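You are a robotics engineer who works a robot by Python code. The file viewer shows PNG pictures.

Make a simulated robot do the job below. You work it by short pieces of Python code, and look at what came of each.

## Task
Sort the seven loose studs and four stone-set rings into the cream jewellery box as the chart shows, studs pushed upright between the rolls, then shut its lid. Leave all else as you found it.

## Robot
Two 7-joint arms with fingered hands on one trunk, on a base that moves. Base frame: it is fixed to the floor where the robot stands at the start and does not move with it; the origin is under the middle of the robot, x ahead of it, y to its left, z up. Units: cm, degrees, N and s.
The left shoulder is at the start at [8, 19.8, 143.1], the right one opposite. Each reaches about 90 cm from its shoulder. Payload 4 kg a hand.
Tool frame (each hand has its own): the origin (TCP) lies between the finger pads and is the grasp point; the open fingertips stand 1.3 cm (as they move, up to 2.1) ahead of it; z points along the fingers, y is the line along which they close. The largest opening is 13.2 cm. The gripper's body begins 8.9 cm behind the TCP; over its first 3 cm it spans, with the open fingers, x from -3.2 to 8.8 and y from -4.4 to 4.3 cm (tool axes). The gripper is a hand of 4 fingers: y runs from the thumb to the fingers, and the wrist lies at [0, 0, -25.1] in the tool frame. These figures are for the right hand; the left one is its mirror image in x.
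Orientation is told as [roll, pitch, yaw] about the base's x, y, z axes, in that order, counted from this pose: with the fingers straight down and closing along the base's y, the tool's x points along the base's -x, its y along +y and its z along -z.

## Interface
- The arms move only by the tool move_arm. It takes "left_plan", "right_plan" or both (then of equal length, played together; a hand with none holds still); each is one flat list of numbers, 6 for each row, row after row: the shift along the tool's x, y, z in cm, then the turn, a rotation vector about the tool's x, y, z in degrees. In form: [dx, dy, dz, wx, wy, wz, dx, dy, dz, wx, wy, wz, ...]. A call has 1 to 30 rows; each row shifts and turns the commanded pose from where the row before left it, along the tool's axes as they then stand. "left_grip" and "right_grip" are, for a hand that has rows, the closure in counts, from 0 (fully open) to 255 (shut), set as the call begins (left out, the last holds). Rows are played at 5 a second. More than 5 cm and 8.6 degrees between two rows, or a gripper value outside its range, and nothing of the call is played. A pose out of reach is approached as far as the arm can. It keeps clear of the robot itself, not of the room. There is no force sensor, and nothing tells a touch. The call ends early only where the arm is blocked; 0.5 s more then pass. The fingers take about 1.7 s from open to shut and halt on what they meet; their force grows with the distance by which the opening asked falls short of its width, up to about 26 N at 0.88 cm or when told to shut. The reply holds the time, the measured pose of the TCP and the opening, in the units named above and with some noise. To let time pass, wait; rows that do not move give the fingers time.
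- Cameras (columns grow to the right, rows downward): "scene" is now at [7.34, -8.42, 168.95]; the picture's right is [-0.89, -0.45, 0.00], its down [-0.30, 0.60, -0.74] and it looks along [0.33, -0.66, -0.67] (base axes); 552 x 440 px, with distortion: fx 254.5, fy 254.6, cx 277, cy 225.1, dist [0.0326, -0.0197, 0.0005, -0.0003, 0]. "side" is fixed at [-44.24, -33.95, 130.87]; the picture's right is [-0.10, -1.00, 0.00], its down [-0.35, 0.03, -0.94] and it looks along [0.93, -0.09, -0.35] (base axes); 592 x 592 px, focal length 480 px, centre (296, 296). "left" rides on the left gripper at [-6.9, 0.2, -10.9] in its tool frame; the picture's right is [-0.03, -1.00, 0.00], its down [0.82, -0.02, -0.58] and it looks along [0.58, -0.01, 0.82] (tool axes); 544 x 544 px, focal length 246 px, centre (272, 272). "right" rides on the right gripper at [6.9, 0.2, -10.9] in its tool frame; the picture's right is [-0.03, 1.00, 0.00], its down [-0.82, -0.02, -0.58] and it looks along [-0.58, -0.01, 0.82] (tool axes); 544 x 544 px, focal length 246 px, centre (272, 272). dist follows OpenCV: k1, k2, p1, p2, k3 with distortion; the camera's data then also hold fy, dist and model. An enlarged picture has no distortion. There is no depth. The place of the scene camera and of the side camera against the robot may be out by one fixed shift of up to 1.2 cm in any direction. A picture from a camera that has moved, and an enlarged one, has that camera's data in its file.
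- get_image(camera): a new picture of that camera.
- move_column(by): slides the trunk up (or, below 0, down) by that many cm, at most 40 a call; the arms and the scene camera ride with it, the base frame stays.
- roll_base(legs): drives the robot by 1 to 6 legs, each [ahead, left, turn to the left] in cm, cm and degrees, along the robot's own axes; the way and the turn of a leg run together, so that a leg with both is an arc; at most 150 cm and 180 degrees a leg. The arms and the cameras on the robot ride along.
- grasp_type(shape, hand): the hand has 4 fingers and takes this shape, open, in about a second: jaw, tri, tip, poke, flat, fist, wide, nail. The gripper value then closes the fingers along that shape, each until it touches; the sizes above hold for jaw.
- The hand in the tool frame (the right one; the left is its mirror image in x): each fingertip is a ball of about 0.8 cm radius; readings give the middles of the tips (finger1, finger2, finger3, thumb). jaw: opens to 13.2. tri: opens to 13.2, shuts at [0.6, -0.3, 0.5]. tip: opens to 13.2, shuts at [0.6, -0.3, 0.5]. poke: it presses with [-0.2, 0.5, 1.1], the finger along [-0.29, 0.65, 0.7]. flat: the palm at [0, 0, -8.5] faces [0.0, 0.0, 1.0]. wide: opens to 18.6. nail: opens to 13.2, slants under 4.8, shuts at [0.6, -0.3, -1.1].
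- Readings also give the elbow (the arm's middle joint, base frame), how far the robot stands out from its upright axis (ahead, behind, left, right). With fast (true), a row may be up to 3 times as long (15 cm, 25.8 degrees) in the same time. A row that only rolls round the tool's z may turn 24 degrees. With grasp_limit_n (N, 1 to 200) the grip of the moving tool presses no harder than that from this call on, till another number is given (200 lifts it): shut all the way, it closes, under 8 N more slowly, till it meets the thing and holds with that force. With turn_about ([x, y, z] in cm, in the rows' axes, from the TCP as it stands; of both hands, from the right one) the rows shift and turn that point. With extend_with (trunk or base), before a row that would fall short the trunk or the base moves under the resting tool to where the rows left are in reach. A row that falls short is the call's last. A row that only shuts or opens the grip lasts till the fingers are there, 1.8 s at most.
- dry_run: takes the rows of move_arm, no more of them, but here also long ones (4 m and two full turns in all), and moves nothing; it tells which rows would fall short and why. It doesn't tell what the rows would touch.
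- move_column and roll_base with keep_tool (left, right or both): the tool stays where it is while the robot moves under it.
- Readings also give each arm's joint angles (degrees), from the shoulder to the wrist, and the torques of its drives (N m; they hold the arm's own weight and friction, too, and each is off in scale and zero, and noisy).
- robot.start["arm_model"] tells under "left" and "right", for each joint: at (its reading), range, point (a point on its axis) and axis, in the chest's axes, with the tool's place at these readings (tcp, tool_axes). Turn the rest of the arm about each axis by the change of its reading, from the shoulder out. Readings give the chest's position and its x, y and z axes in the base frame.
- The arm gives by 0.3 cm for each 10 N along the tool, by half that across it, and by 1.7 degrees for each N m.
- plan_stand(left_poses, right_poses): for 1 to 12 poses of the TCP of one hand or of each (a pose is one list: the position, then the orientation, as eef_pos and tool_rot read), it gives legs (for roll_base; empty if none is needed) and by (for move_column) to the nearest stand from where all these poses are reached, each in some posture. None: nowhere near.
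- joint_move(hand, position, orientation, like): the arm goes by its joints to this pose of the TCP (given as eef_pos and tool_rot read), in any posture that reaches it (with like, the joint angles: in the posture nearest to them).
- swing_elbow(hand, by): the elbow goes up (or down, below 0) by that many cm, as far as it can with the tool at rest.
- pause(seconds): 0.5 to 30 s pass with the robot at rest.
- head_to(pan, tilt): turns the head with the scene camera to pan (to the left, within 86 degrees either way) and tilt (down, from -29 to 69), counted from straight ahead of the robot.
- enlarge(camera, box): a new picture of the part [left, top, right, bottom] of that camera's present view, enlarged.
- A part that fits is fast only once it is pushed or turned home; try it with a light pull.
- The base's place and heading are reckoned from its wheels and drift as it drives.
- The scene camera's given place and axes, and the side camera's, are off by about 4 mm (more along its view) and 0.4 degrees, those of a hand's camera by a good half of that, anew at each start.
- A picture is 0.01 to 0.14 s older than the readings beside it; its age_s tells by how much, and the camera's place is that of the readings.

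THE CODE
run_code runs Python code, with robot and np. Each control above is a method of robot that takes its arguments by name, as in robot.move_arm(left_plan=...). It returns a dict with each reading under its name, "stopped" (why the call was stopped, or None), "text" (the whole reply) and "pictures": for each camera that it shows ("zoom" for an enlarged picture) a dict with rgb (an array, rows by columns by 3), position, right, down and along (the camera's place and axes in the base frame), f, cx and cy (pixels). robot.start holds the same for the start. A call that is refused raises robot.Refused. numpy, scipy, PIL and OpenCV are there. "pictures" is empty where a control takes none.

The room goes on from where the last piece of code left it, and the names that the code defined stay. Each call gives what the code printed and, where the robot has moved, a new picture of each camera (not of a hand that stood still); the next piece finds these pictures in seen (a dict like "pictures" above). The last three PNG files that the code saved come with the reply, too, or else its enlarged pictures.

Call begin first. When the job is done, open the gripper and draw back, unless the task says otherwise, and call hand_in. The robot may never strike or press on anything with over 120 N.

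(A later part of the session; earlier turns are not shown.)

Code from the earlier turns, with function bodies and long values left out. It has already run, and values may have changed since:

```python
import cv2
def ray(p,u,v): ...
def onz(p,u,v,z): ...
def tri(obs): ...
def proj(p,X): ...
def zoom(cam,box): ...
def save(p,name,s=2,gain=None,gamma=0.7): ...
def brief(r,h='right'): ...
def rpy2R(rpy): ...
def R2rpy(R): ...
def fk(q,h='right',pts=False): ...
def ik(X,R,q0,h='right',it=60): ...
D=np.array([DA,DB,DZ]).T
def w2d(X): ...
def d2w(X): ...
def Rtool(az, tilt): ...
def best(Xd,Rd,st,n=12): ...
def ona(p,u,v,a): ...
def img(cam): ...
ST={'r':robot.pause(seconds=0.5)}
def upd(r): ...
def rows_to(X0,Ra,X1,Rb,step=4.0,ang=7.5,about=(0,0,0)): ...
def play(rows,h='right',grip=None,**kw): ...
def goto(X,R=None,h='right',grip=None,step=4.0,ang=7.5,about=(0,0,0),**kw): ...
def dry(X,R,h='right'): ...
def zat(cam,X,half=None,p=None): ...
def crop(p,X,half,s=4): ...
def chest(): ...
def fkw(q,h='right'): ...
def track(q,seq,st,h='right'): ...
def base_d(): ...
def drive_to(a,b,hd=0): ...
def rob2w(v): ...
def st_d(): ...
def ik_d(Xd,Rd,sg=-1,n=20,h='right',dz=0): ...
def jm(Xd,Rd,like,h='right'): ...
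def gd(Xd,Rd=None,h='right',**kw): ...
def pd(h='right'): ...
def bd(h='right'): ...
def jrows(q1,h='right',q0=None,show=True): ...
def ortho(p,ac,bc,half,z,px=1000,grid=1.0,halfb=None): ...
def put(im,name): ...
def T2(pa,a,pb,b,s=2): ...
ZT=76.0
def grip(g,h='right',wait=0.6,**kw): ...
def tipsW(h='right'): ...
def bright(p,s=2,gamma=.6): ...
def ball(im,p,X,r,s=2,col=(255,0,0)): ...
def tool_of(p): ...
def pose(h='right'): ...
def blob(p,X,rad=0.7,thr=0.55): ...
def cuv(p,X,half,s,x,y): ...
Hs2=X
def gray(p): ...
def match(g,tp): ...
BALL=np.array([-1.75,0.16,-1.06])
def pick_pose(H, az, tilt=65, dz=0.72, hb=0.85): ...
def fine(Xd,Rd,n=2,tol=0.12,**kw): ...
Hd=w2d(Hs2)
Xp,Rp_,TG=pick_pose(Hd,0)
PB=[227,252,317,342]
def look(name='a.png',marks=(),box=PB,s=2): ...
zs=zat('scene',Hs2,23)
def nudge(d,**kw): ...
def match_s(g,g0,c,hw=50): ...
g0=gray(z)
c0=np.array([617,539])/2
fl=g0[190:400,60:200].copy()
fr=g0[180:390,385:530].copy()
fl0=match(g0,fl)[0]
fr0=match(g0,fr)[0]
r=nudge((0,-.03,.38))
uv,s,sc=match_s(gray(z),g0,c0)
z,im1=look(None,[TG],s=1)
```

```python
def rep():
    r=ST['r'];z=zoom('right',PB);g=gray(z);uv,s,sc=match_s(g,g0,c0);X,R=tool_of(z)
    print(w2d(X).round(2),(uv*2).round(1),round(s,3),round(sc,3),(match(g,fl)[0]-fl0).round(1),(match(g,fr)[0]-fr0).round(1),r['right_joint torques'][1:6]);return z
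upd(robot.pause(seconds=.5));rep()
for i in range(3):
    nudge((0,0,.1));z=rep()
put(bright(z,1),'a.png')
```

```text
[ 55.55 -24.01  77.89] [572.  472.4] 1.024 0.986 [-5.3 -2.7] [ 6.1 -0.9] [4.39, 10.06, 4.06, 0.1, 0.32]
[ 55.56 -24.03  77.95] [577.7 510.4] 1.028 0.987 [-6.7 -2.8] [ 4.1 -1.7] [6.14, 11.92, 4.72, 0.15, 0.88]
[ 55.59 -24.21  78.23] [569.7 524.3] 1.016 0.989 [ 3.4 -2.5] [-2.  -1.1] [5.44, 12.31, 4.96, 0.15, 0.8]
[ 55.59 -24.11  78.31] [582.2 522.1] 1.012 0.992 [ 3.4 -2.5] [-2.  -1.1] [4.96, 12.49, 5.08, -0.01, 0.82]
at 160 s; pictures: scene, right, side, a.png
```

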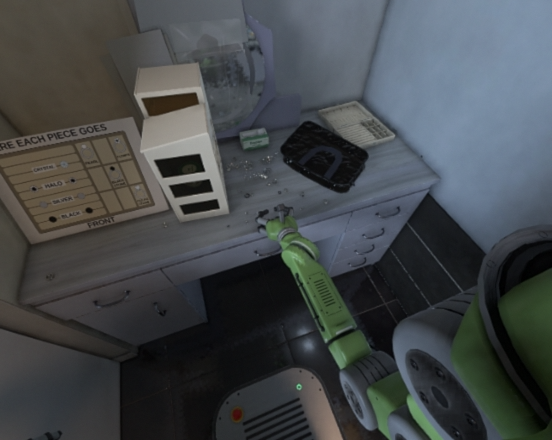

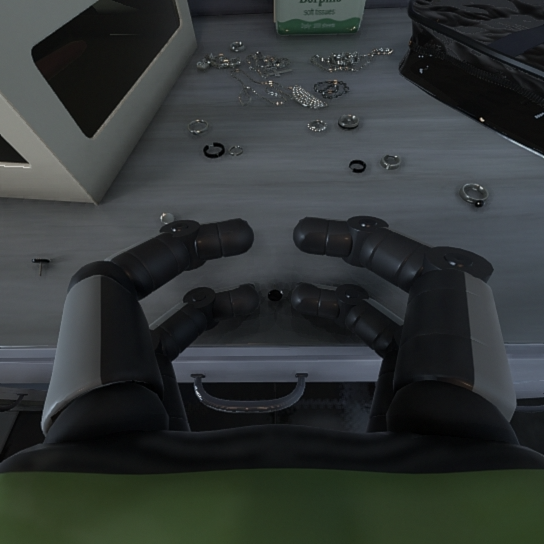

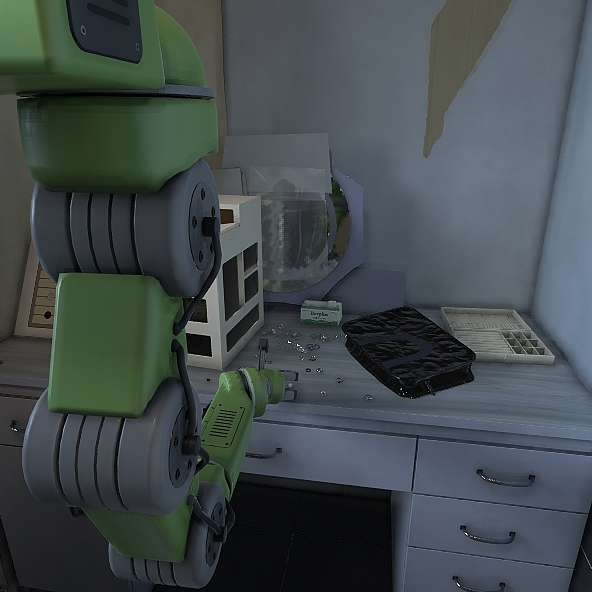

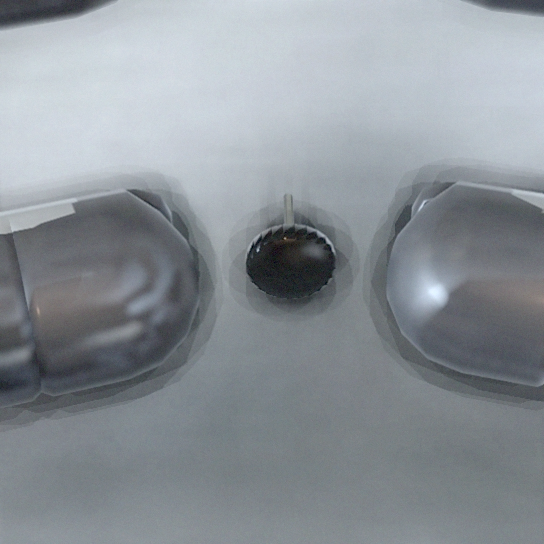

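```python
nudge((-.05,0,-.18));z=rep()
uv,s,sc=match_s(gray(z),g0,c0)
if abs(uv[1]*2-485)>14: nudge((-(uv[1]*2-485)/190,0,0));z=rep()
im1=bright(z,1)
r=grip(255,grasp_limit_n=4,wait=1.0);bd();print(r['right_joint torques'])
z,im2=look(None,[TG],s=1)
put(cv2.resize(np.hstack([im1,im2]),None,fx=1.6,fy=1.6,interpolation=cv2.INTER_CUBIC),'a.png')
```

```text
[ 55.6  -24.23  78.19] [566.4 498.2] 1.024 0.987 [ 3.5 -2.5] [-2. -1.] [5.49, 12.08, 5.13, 0.01, 0.94]
t 162.5 None right desk [ 55.6  -24.22  78.2 ] x [ 0.421 -0.003  0.907] z [ 0.907  0.009 -0.421] w 0.01 [[1.76, 0.54, -1.07], [-1.84, 0.9, -1.0], [-1.85, -0.92, -0.94], [1.8, -0.77, -1.05]] q [-2.0, -23.5, 34.2, 80.3, 4.1, -29.9, 101.9] chest 123.02
[-0.59, 5.53, 11.98, 4.55, 0.09, 0.77, -0.12]
at 163 s; pictures: scene, right, side, a.png
```

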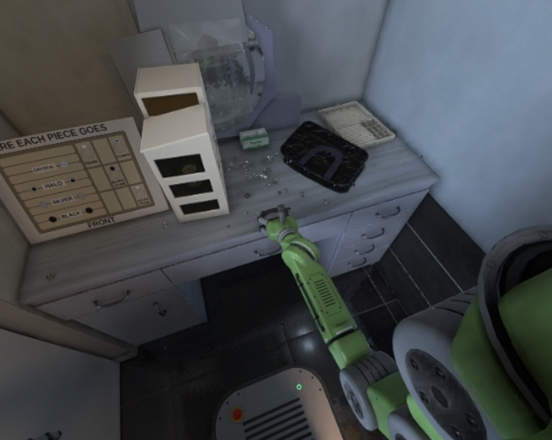

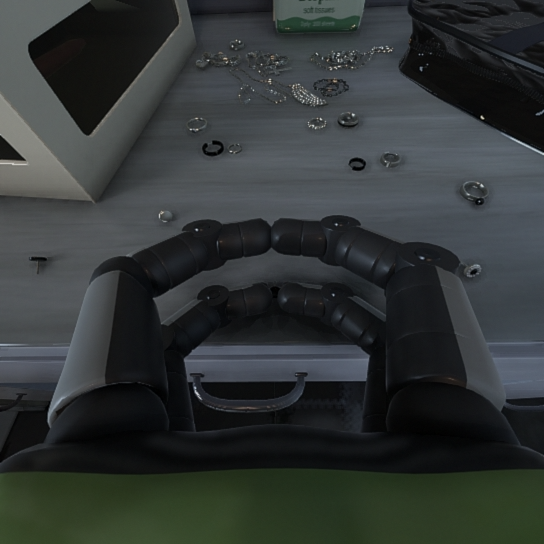

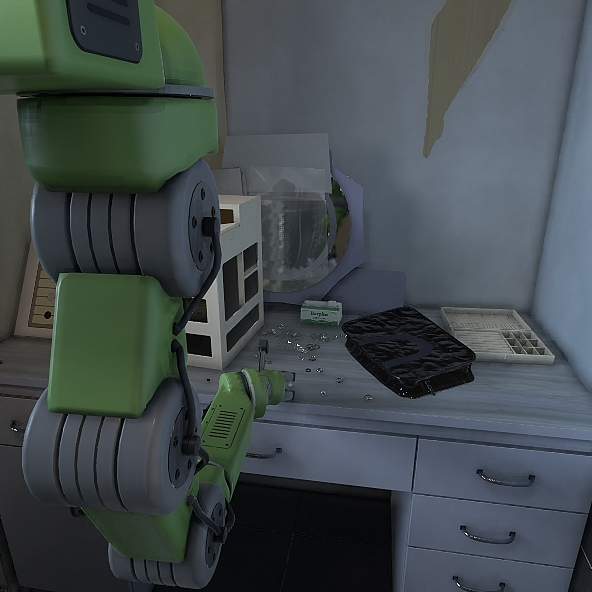

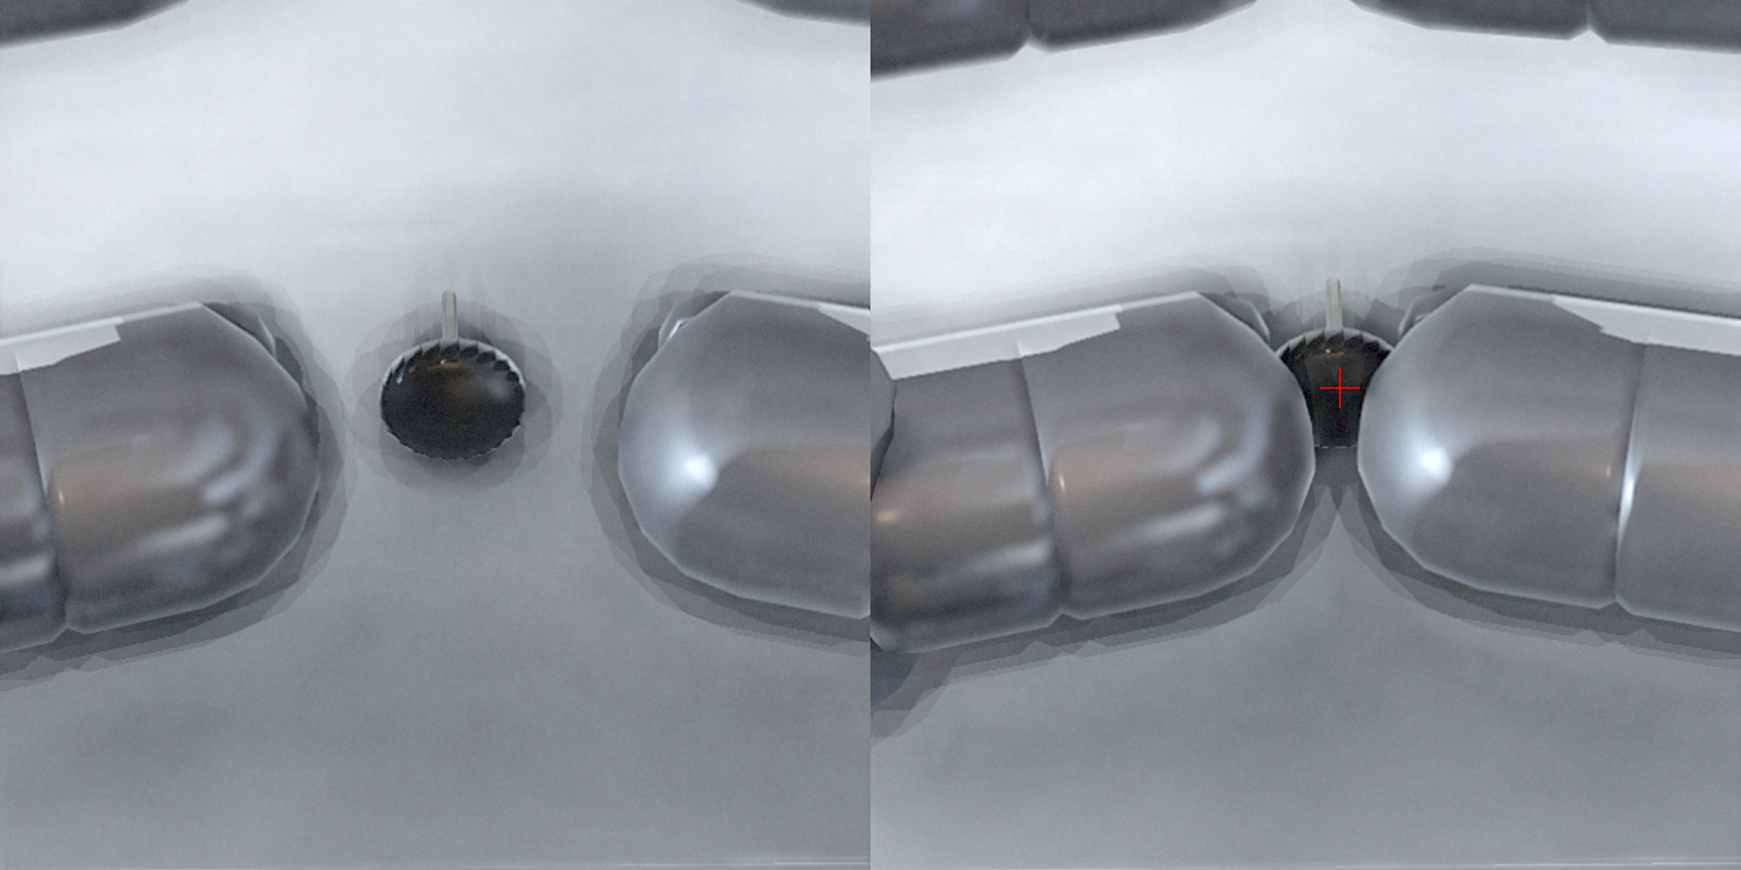

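```python
X,R=pd();gd(X+[0,0,1.5],R,step=.4);z,im1=look(None,[TG],s=1)
gd(X+[2,0,5],R,step=1);z,im2=look(None,[TG],s=1);bd()
put(cv2.resize(np.hstack([im1,im2]),None,fx=1.6,fy=1.6,interpolation=cv2.INTER_CUBIC),'a.png')
```

```text
t 165.1 None right desk [ 57.52 -24.09  83.2 ] x [ 0.42  -0.004  0.907] z [ 0.907  0.008 -0.42 ] w 0.01 [[1.76, 0.54, -1.07], [-1.84, 0.9, -1.0], [-1.85, -0.92, -0.94], [1.8, -0.77, -1.05]] q [-1.9, -22.7, 39.4, 82.4, 7.6, -39.3, 103.3] chest 123.02
at 165 s; pictures: scene, right, side, a.png
```

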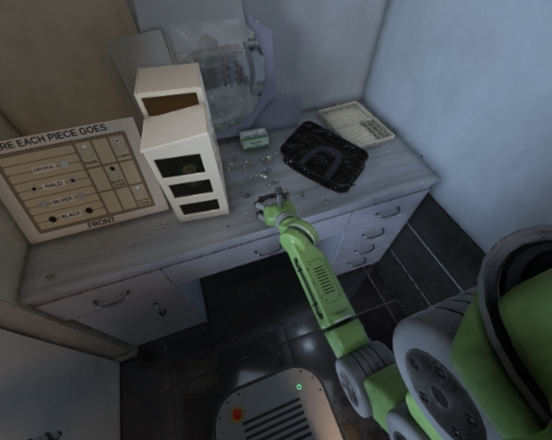

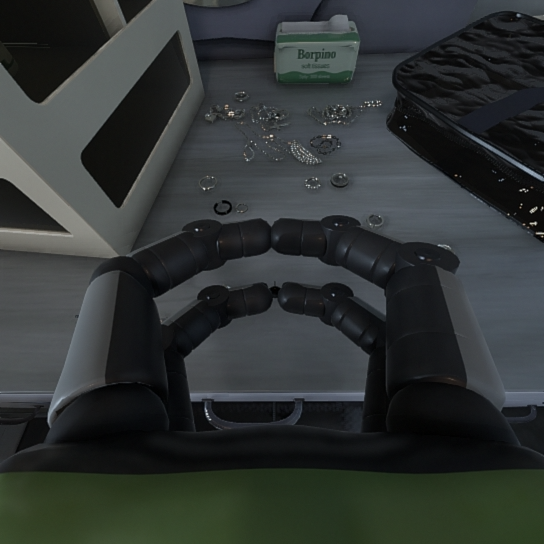

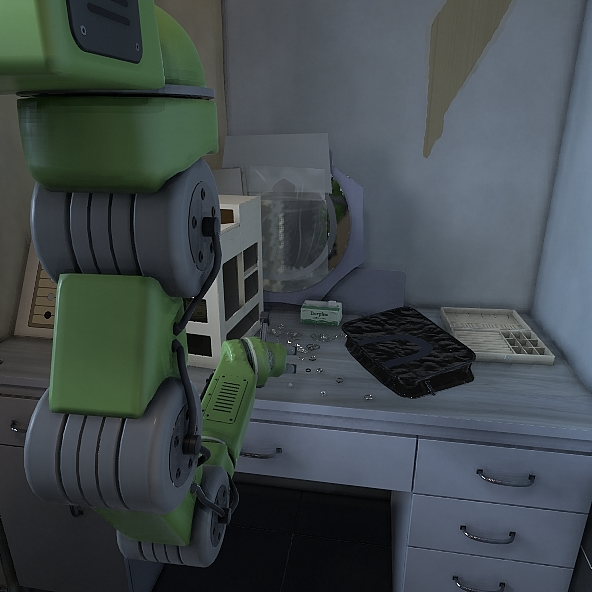

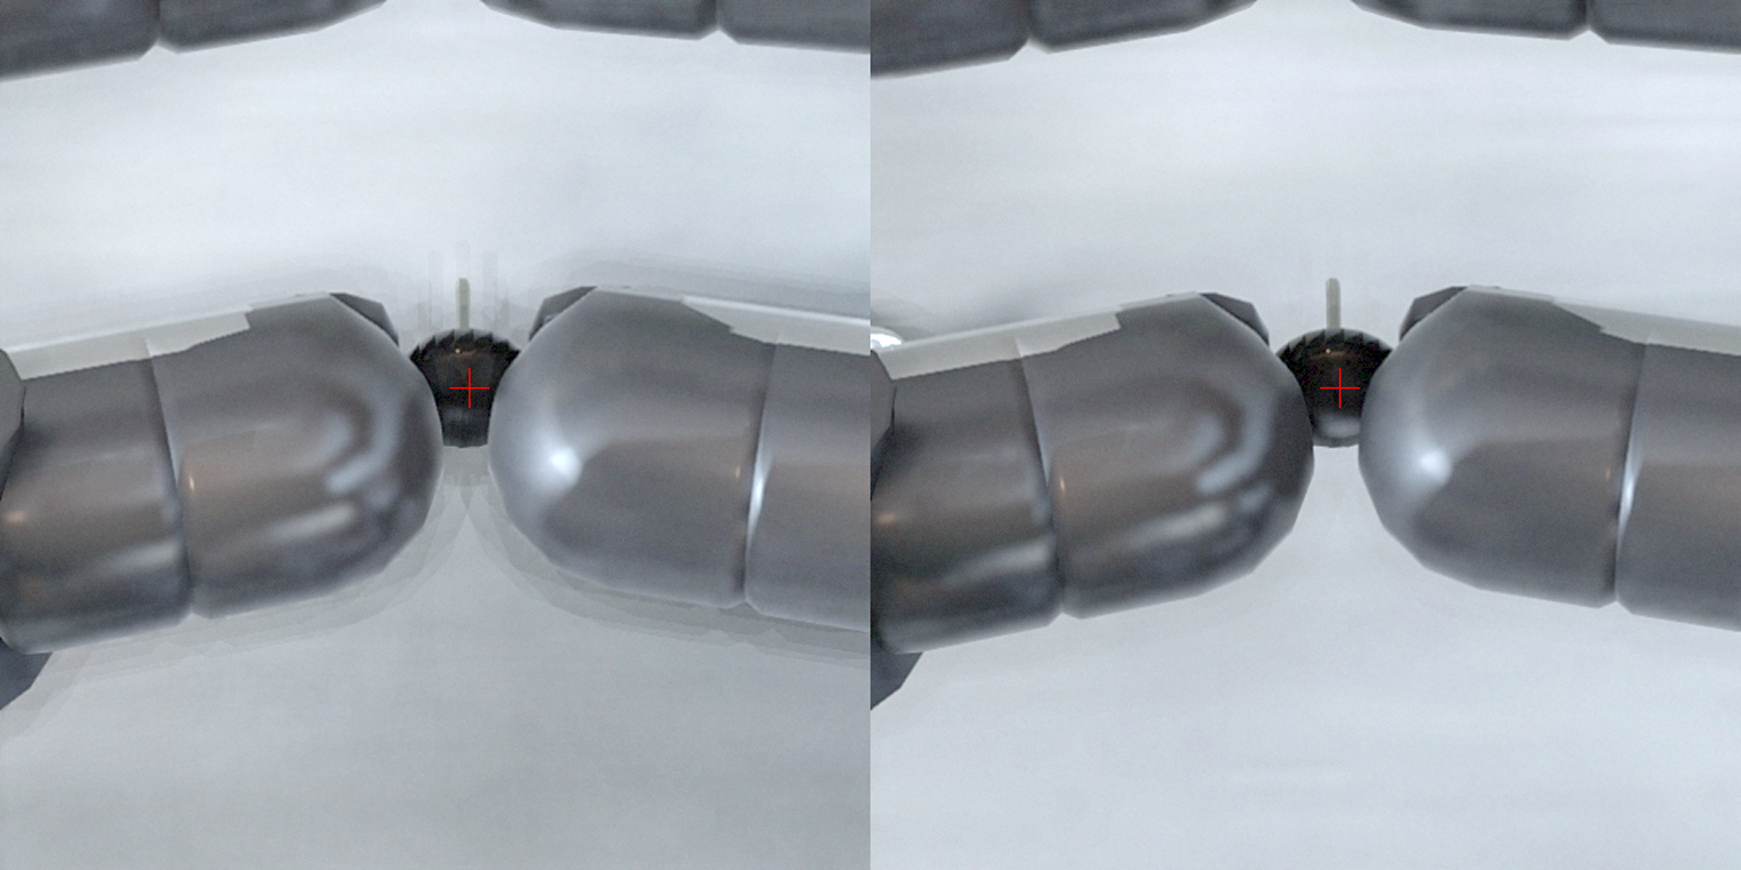

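```python
def column_to(zc,keep='right'):
    for i in range(3):
        d=zc-ST['r']['chest position'][2]
        if abs(d)<1.2:break
        upd(robot.move_column(by=float(d),keep_tool=keep) if keep else robot.move_column(by=float(d)))
gd((54,-27,94),Rtool(0,30),step=2.5,ang=5);bd()
column_to(136);bd();bd('left')
drive_to(24,-15);drive_to(34,-22);bd()
z,im1=look('a.png',[TG],s=1)
```

```text
t 167.2 None right desk [ 54.08 -27.1   93.99] x [ 0.864 -0.001  0.503] z [ 0.503 -0.003 -0.864] w 0.01 [[1.76, 0.54, -1.07], [-1.79, 0.77, -1.02], [-1.73, -0.81, -0.98], [1.8, -0.77, -1.05]] q [2.4, -14.0, 72.3, 67.1, 40.2, -116.9, 127.3] chest 123.02
t 170.5 None right desk [ 53.92 -27.09  94.04] x [ 0.865 -0.002  0.502] z [ 0.502 -0.003 -0.865] w 0.01 [[1.76, 0.54, -1.07], [-1.84, 0.62, -1.13], [-1.83, -0.59, -1.14], [1.8, -0.77, -1.05]] q [2.4, -17.6, 61.3, 65.5, 29.5, -94.5, 116.4] chest 134.85
t 170.5 None left desk [10.26 40.21 93.46] x [0.821 0.571 0.   ] z [-0.002  0.003 -1.   ] w 13.17 [[-1.81, 7.44, 0.55], [1.86, 7.38, 0.5], [1.78, -7.39, 0.53], [-1.81, -7.4, 0.57]] q [72.7, -47.0, 71.6, 89.3, 117.7, 150.4, -10.3] chest 134.85
base [ 23.79 -14.93] -0.3 None
base [ 34.11 -22.06] -0.8 None
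t 175.2 None right desk [ 93.89 -44.16  93.85] x [ 0.866 -0.01   0.501] z [ 0.501 -0.008 -0.866] w 0.01 [[1.76, 0.54, -1.07], [-1.84, 0.62, -1.13], [-1.83, -0.59, -1.14], [1.8, -0.77, -1.05]] q [2.4, -17.7, 61.4, 65.6, 29.5, -94.5, 116.3] chest 134.71
at 175 s; pictures: scene, right, left, side, a.png
```

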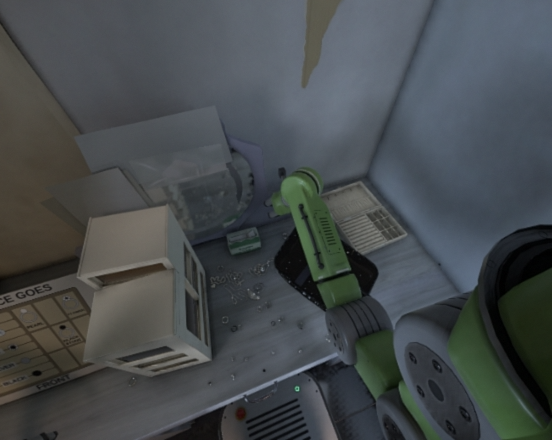

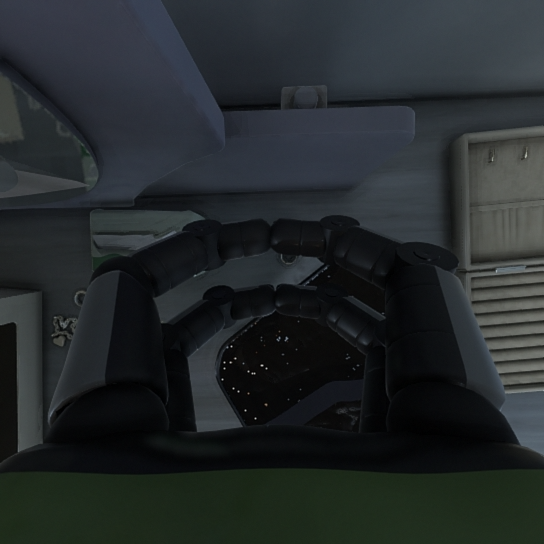

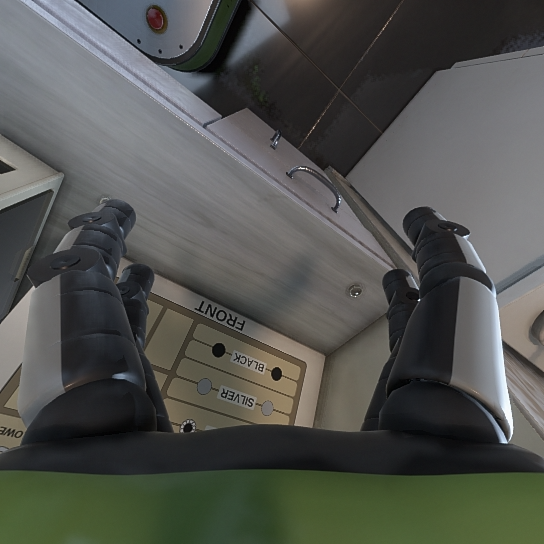

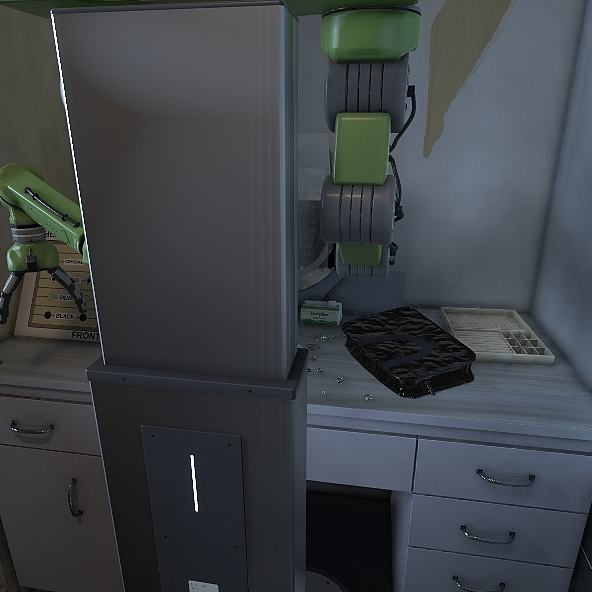

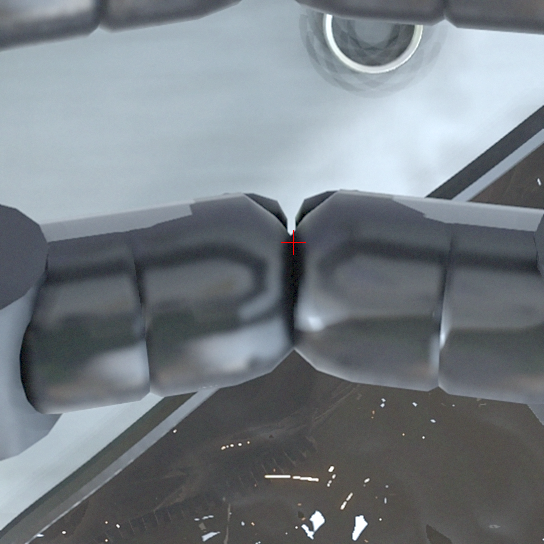

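```python
z=zoom('right',[260,55,350,145]);save(z,'a.png',1)
upd(robot.head_to(pan=-15,tilt=69));C=img('scene')
z=zat('scene',d2w((58,-28,76)),110,C);save(z,'b.png',2.4)
```

```text
at 176 s; pictures: scene, side, a.png, b.png
```

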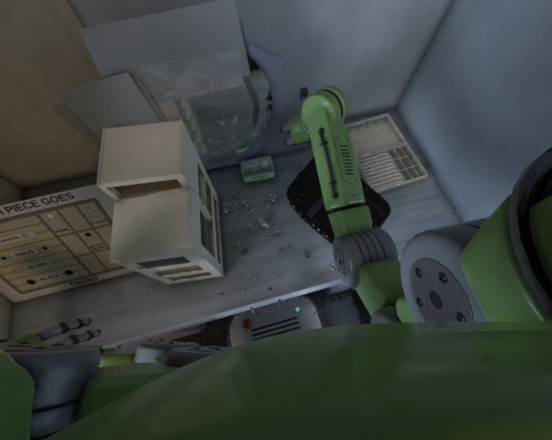

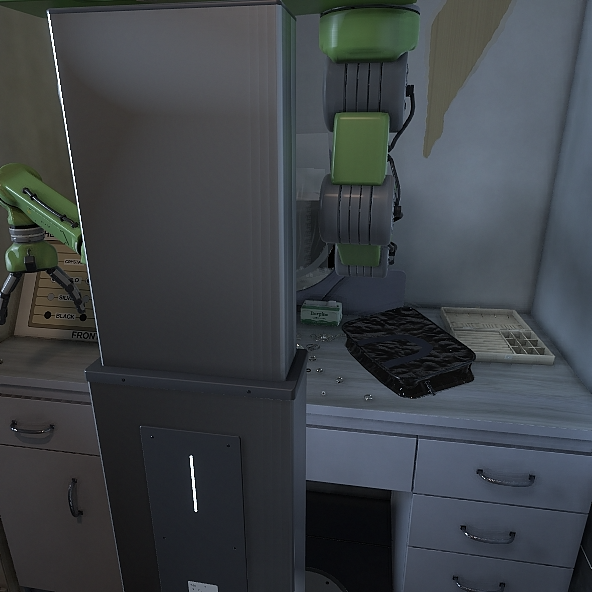

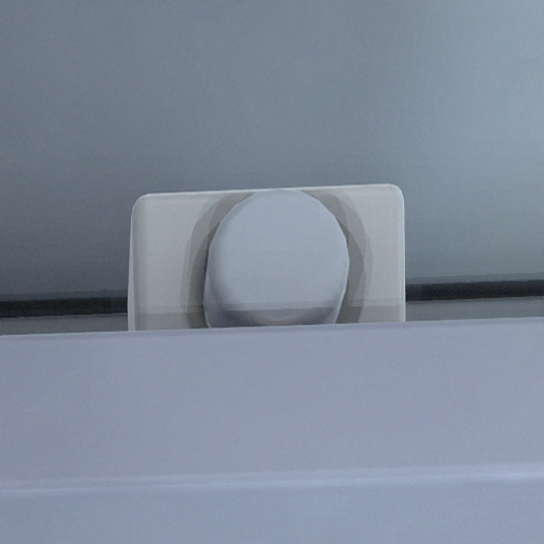

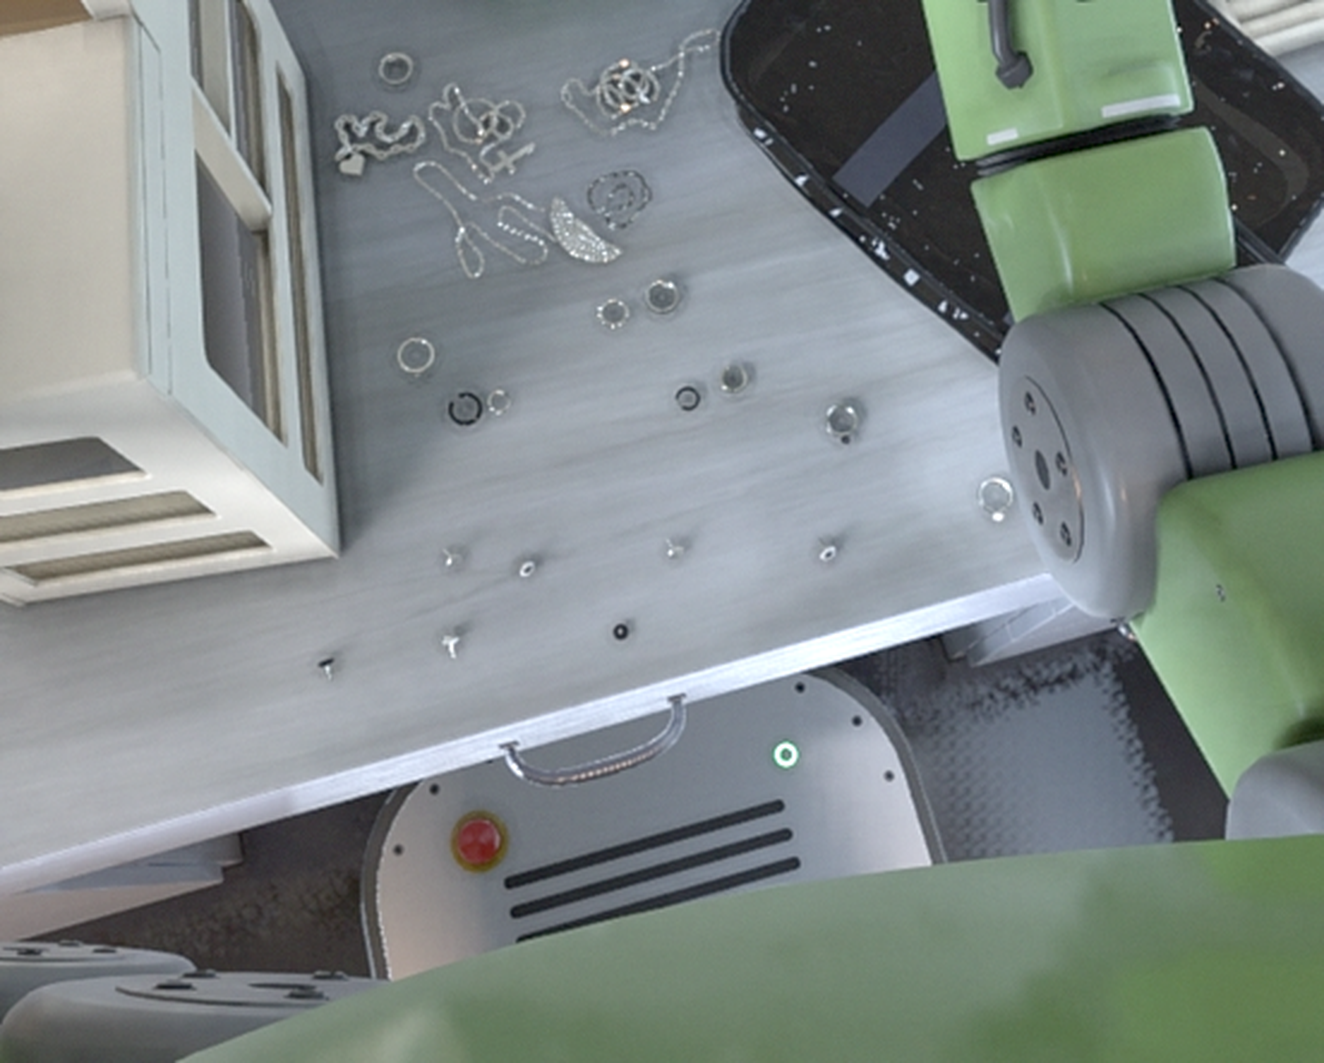

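```python
P=seen['right']
for uv in [(440,98),(520,93),(350,186),(230,192)]: print(uv,w2d(onz(P,*uv,76)).round(1))
print(w2d(P['position']))
for zz in (86,88,90): print(w2d(onz(P,412,108,zz)).round(1),w2d(onz(P,412,135,zz)).round(1))
print(w2d(onz(z,621/2.4,631/2.4,76.1)))
print(dry(d2w((102,-60,93)),D@Rtool(0,28)))
```

```text
(440, 98) [111.5 -64.3  76. ]
(520, 93) [111.6 -73.5  76. ]
(350, 186) [101.8 -53.7  76. ]
(230, 192) [101.6 -39.1  76. ]
[ 94.34277403 -44.27078369 106.8       ]
[105.2 -55.6  86. ] [103.2 -55.6  86. ]
[104.2 -54.5  88. ] [102.3 -54.5  88. ]
[103.1 -53.4  90. ] [101.5 -53.4  90. ]
[ 53.73657861 -24.51567394  76.1       ]
every row is in reach
right fingertips at the last pose, as now bent (base frame): [[83.8, -85.1, 94.9], [80.7, -84.3, 93.2], [81.1, -83.2, 93.2], [84.2, -83.8, 94.9]]
at 176 s; pictures: scene, side
```

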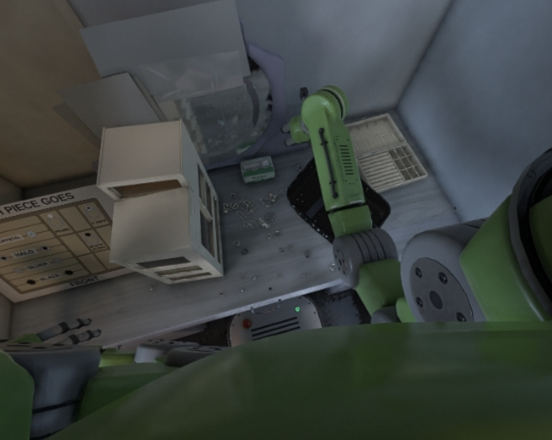

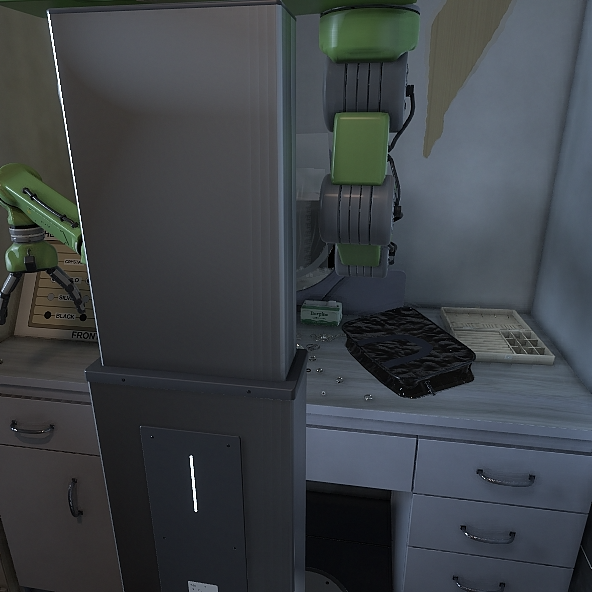

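```python
gd((94,-62,95),Rtool(-15,28));
print(dry(d2w((102,-63,93)),D@Rtool(-30,22)))
gd((102,-63,93),Rtool(-30,22),step=2);bd()
P=img('right');save(P,'a.png',2)
```

```text
every row is in reach
right fingertips at the last pose, as now bent (base frame): [[82.9, -88.7, 95.0], [80.5, -86.4, 93.6], [81.3, -85.5, 93.6], [83.8, -87.7, 95.0]]
t 179.5 None right desk [102.49 -63.06  93.18] x [ 0.802 -0.463  0.378] z [ 0.325 -0.193 -0.926] w 0.01 [[1.76, 0.54, -1.07], [-1.84, 0.62, -1.13], [-1.83, -0.59, -1.14], [1.8, -0.77, -1.05]] q [16.9, 24.4, 42.7, 29.2, 20.9, -88.7, 129.1] chest 135.34
at 180 s; pictures: scene, right, side, a.png
```

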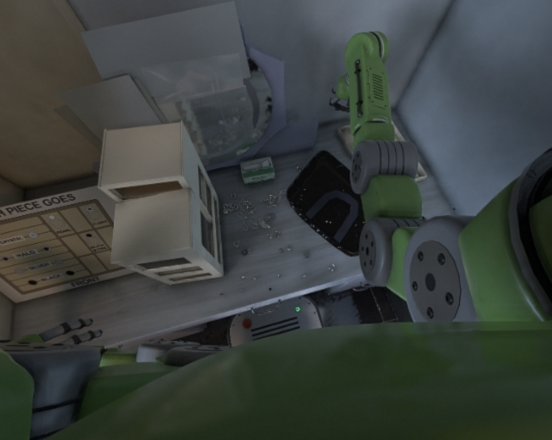

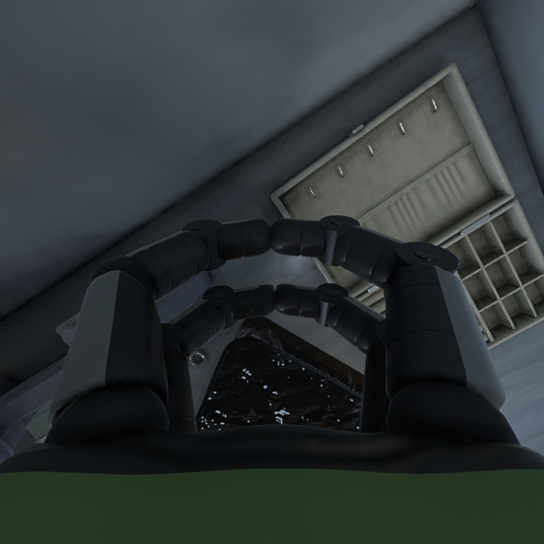

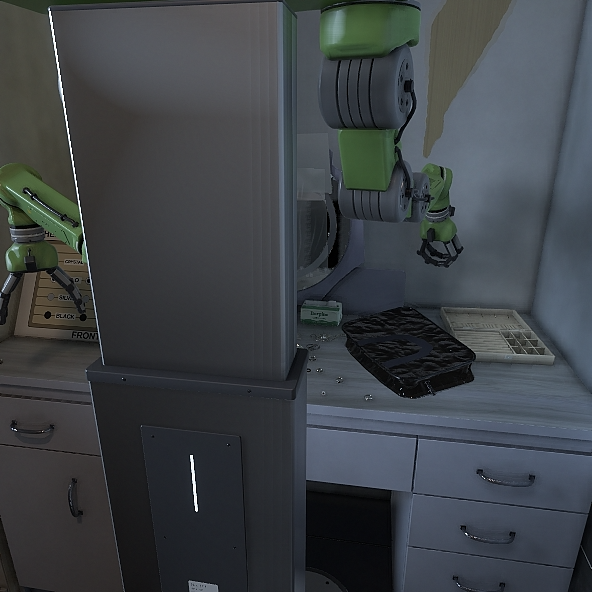

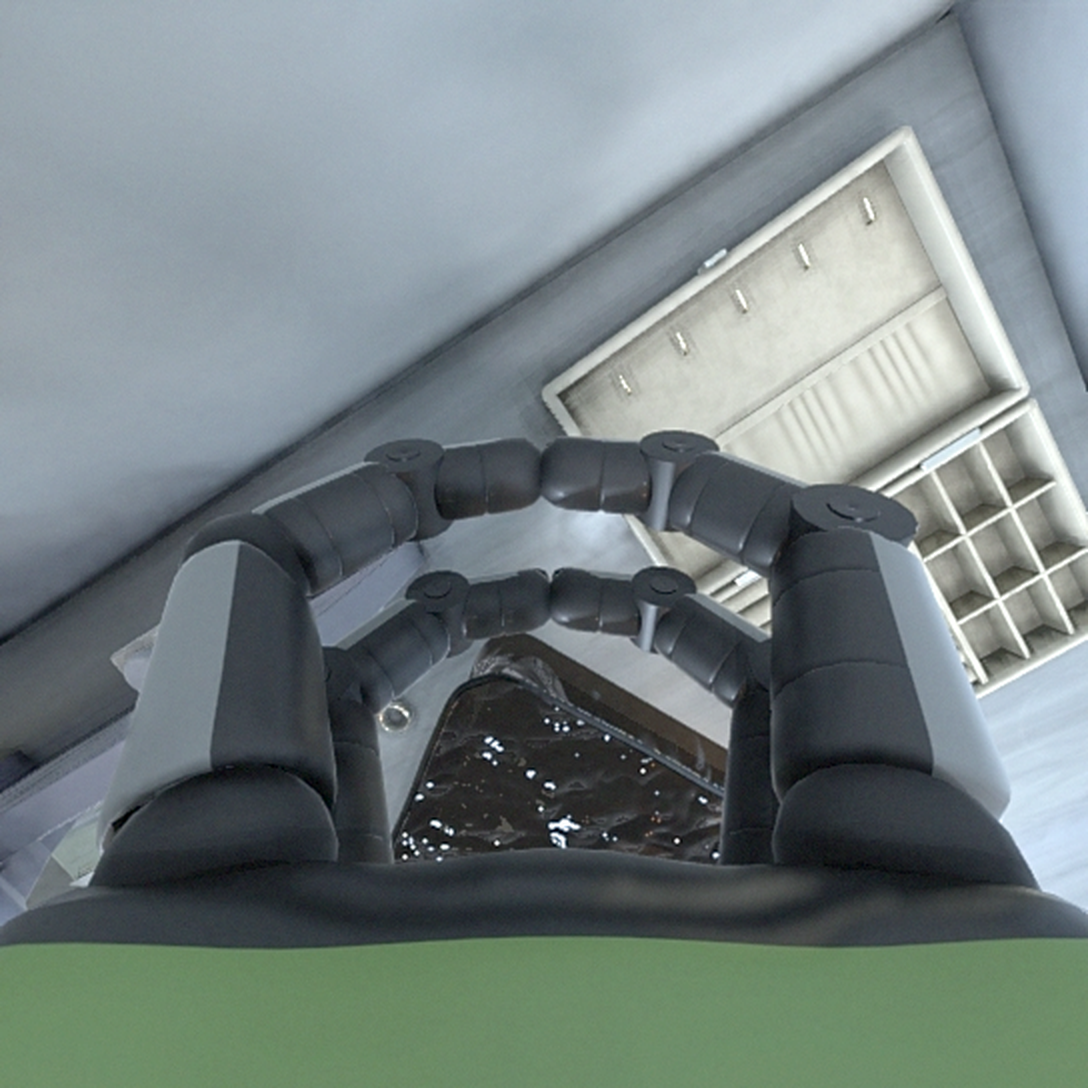

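```python
gd((92,-66,93),Rtool(0,25));grip(0,wait=0)
gd((80,-74,87),Rtool(0,27));bd()
B1=zoom('right',[120,0,480,360]);put(ortho(B1,85.5,-77.5,13,78.6,1100),'a.png')
gd((83,-69,86),Rtool(60,30));bd()
B2=zat('right',d2w((84,-67.5,78.3)),90);save(B2,'b.png',2)
```

```text
t 183.7 None right desk [ 79.88 -74.    87.41] x [0.894 0.004 0.448] z [ 0.448 -0.003 -0.894] w 13.16 [[1.79, 7.39, 0.51], [-1.76, 7.44, 0.49], [-1.79, -7.39, 0.49], [1.79, -7.35, 0.48]] q [49.9, -11.7, 56.5, 52.6, 49.5, -95.8, 68.0] chest 135.4
t 185.9 None right desk [ 83.12 -69.36  85.76] x [0.431 0.748 0.505] z [ 0.253  0.437 -0.863] w 13.16 [[1.79, 7.39, 0.51], [-1.76, 7.44, 0.49], [-1.79, -7.39, 0.49], [1.79, -7.35, 0.48]] q [47.4, 18.3, 38.3, 29.4, 68.3, -117.3, 21.9] chest 135.36
at 186 s; pictures: scene, right, side, a.png, b.png
```

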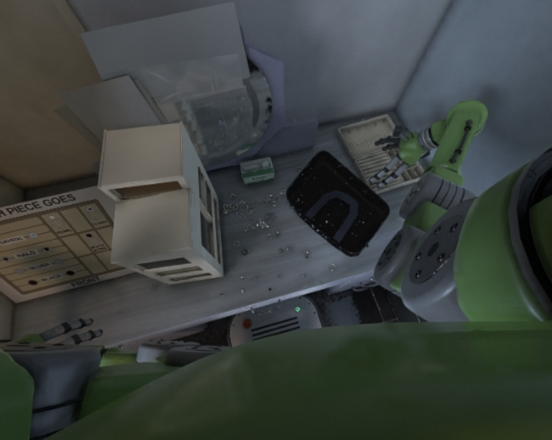

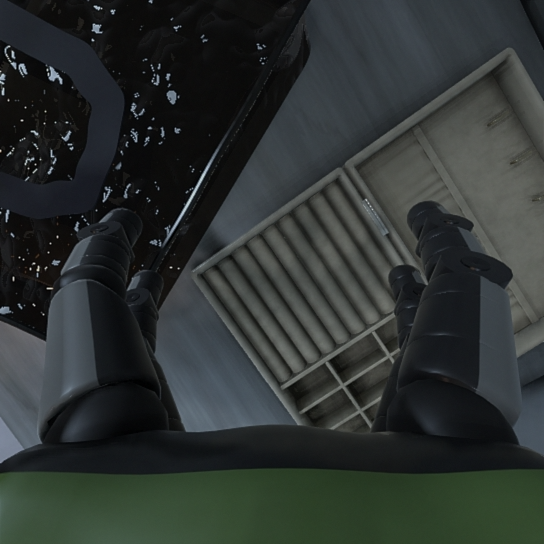

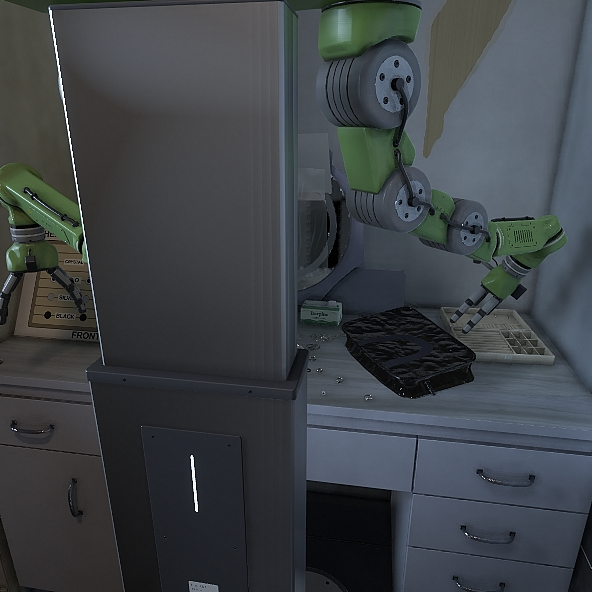

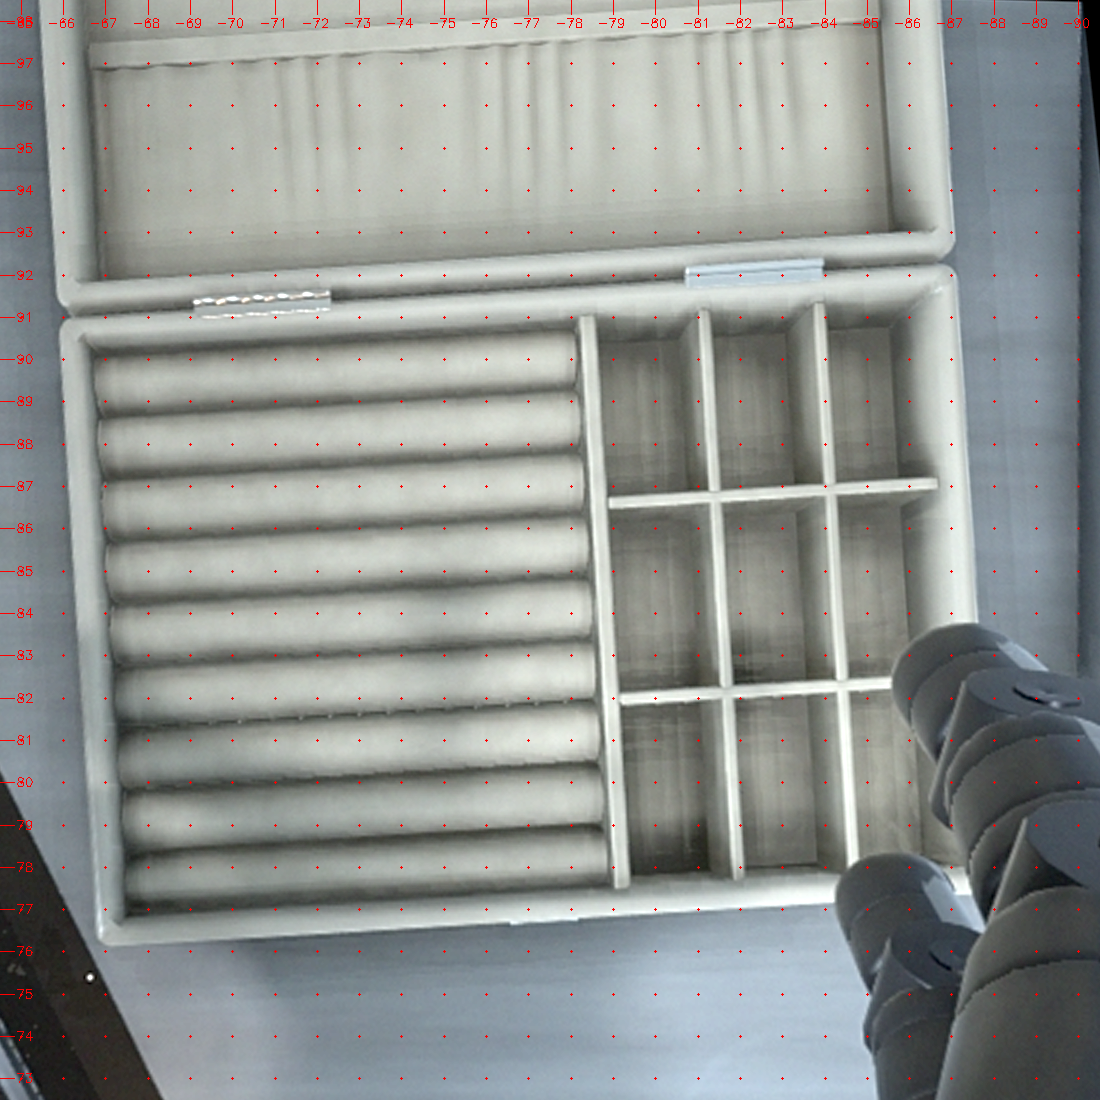

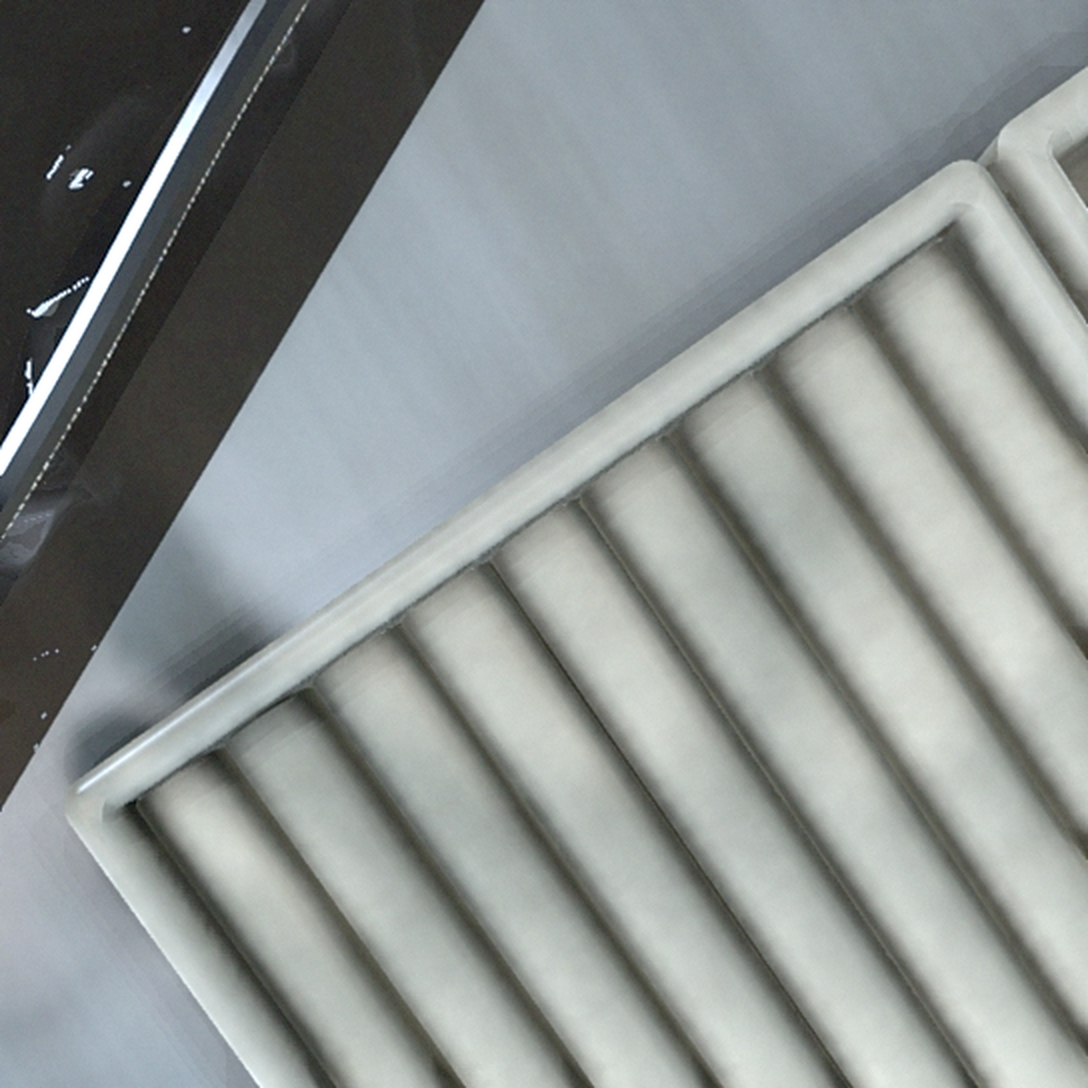

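```python
gd((83,-71,88),Rtool(3,20));grip(255,grasp_limit_n=4,wait=0)
NB=BALL+[0,0,0.87]   # underside of the nails, middle of the lower pair
def tcp_for(P,R,pt): return np.array(P,float)-R@pt
Ri=Rtool(3,5)
print(dry(d2w(tcp_for((83.9,-73,79.4),Ri,NB)),D@Ri))
fine(tcp_for((83.9,-73,81),Ri,NB),Ri);fine(tcp_for((83.9,-73,79.2),Ri,NB),Ri,step=.6);bd()
z=zoom('right',PB);gq=gray(z);ft=gq[185:400,120:460].copy();f0=match(gq,ft)[0]
def probe(n,dz=-.13,thr=1.3):
    T0=np.array(ST['r']['right_joint torques'])
    for i in range(n):
        r=nudge((0,0,dz));z=zoom('right',PB);X,R=tool_of(z);T=np.array(r['right_joint torques']);df=match(gray(z),ft)[0]-f0
        print((w2d(X+R@NB)).round(2),(T-T0)[1:6].round(2),df.round(1))
        if (T-T0)[1:4].sum()<-3.2 or df[1]>4:break
probe(10)
z,_=look('a.png',[NB],s=1.5)
```

```text
every row is in reach
right fingertips at the last pose, as now bent (base frame): [[65.5, -93.5, 80.5], [62.0, -92.8, 80.2], [62.3, -91.5, 80.2], [65.8, -92.2, 80.5]]
t 197.7 None right desk [ 85.64 -72.7   79.22] x [0.995 0.052 0.087] z [ 0.087  0.004 -0.996] w 0.0 [[1.83, 0.52, -1.1], [-1.81, 0.56, -0.97], [-1.83, -0.57, -1.03], [1.82, -0.71, -1.06]] q [36.3, 21.7, 34.0, 24.7, 30.5, -91.2, 76.6] chest 135.21
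[ 83.98 -72.91  79.1 ] [ 0.92 -0.23 -0.25 -0.06 -0.02] [0.1 0.2]
[ 83.93 -72.77  78.96] [ 0.46 -0.12  0.28 -0.04  0.03] [0.1 1. ]
[ 83.89 -72.92  78.81] [ 0.69 -0.51  0.06  0.    0.07] [0.1 0.2]
[ 83.96 -72.92  78.57] [ 0.95 -0.52 -0.12  0.02  0.03] [0.1 0.1]
[ 83.95 -72.93  78.57] [ 0.11 -0.48 -0.07  0.06 -0.04] [0.1 0.1]
[ 83.94 -72.83  78.35] [ 1.05 -0.48  0.12 -0.02  0.  ] [0.2 0.4]
[ 83.87 -72.83  78.39] [ 1.07 -0.61  0.05 -0.04  0.07] [0.1 0.6]
[ 84.1  -72.75  78.18] [ 0.48 -0.07  0.09  0.01  0.09] [84.  62.2]
at 202 s; pictures: scene, right, side, a.png
```

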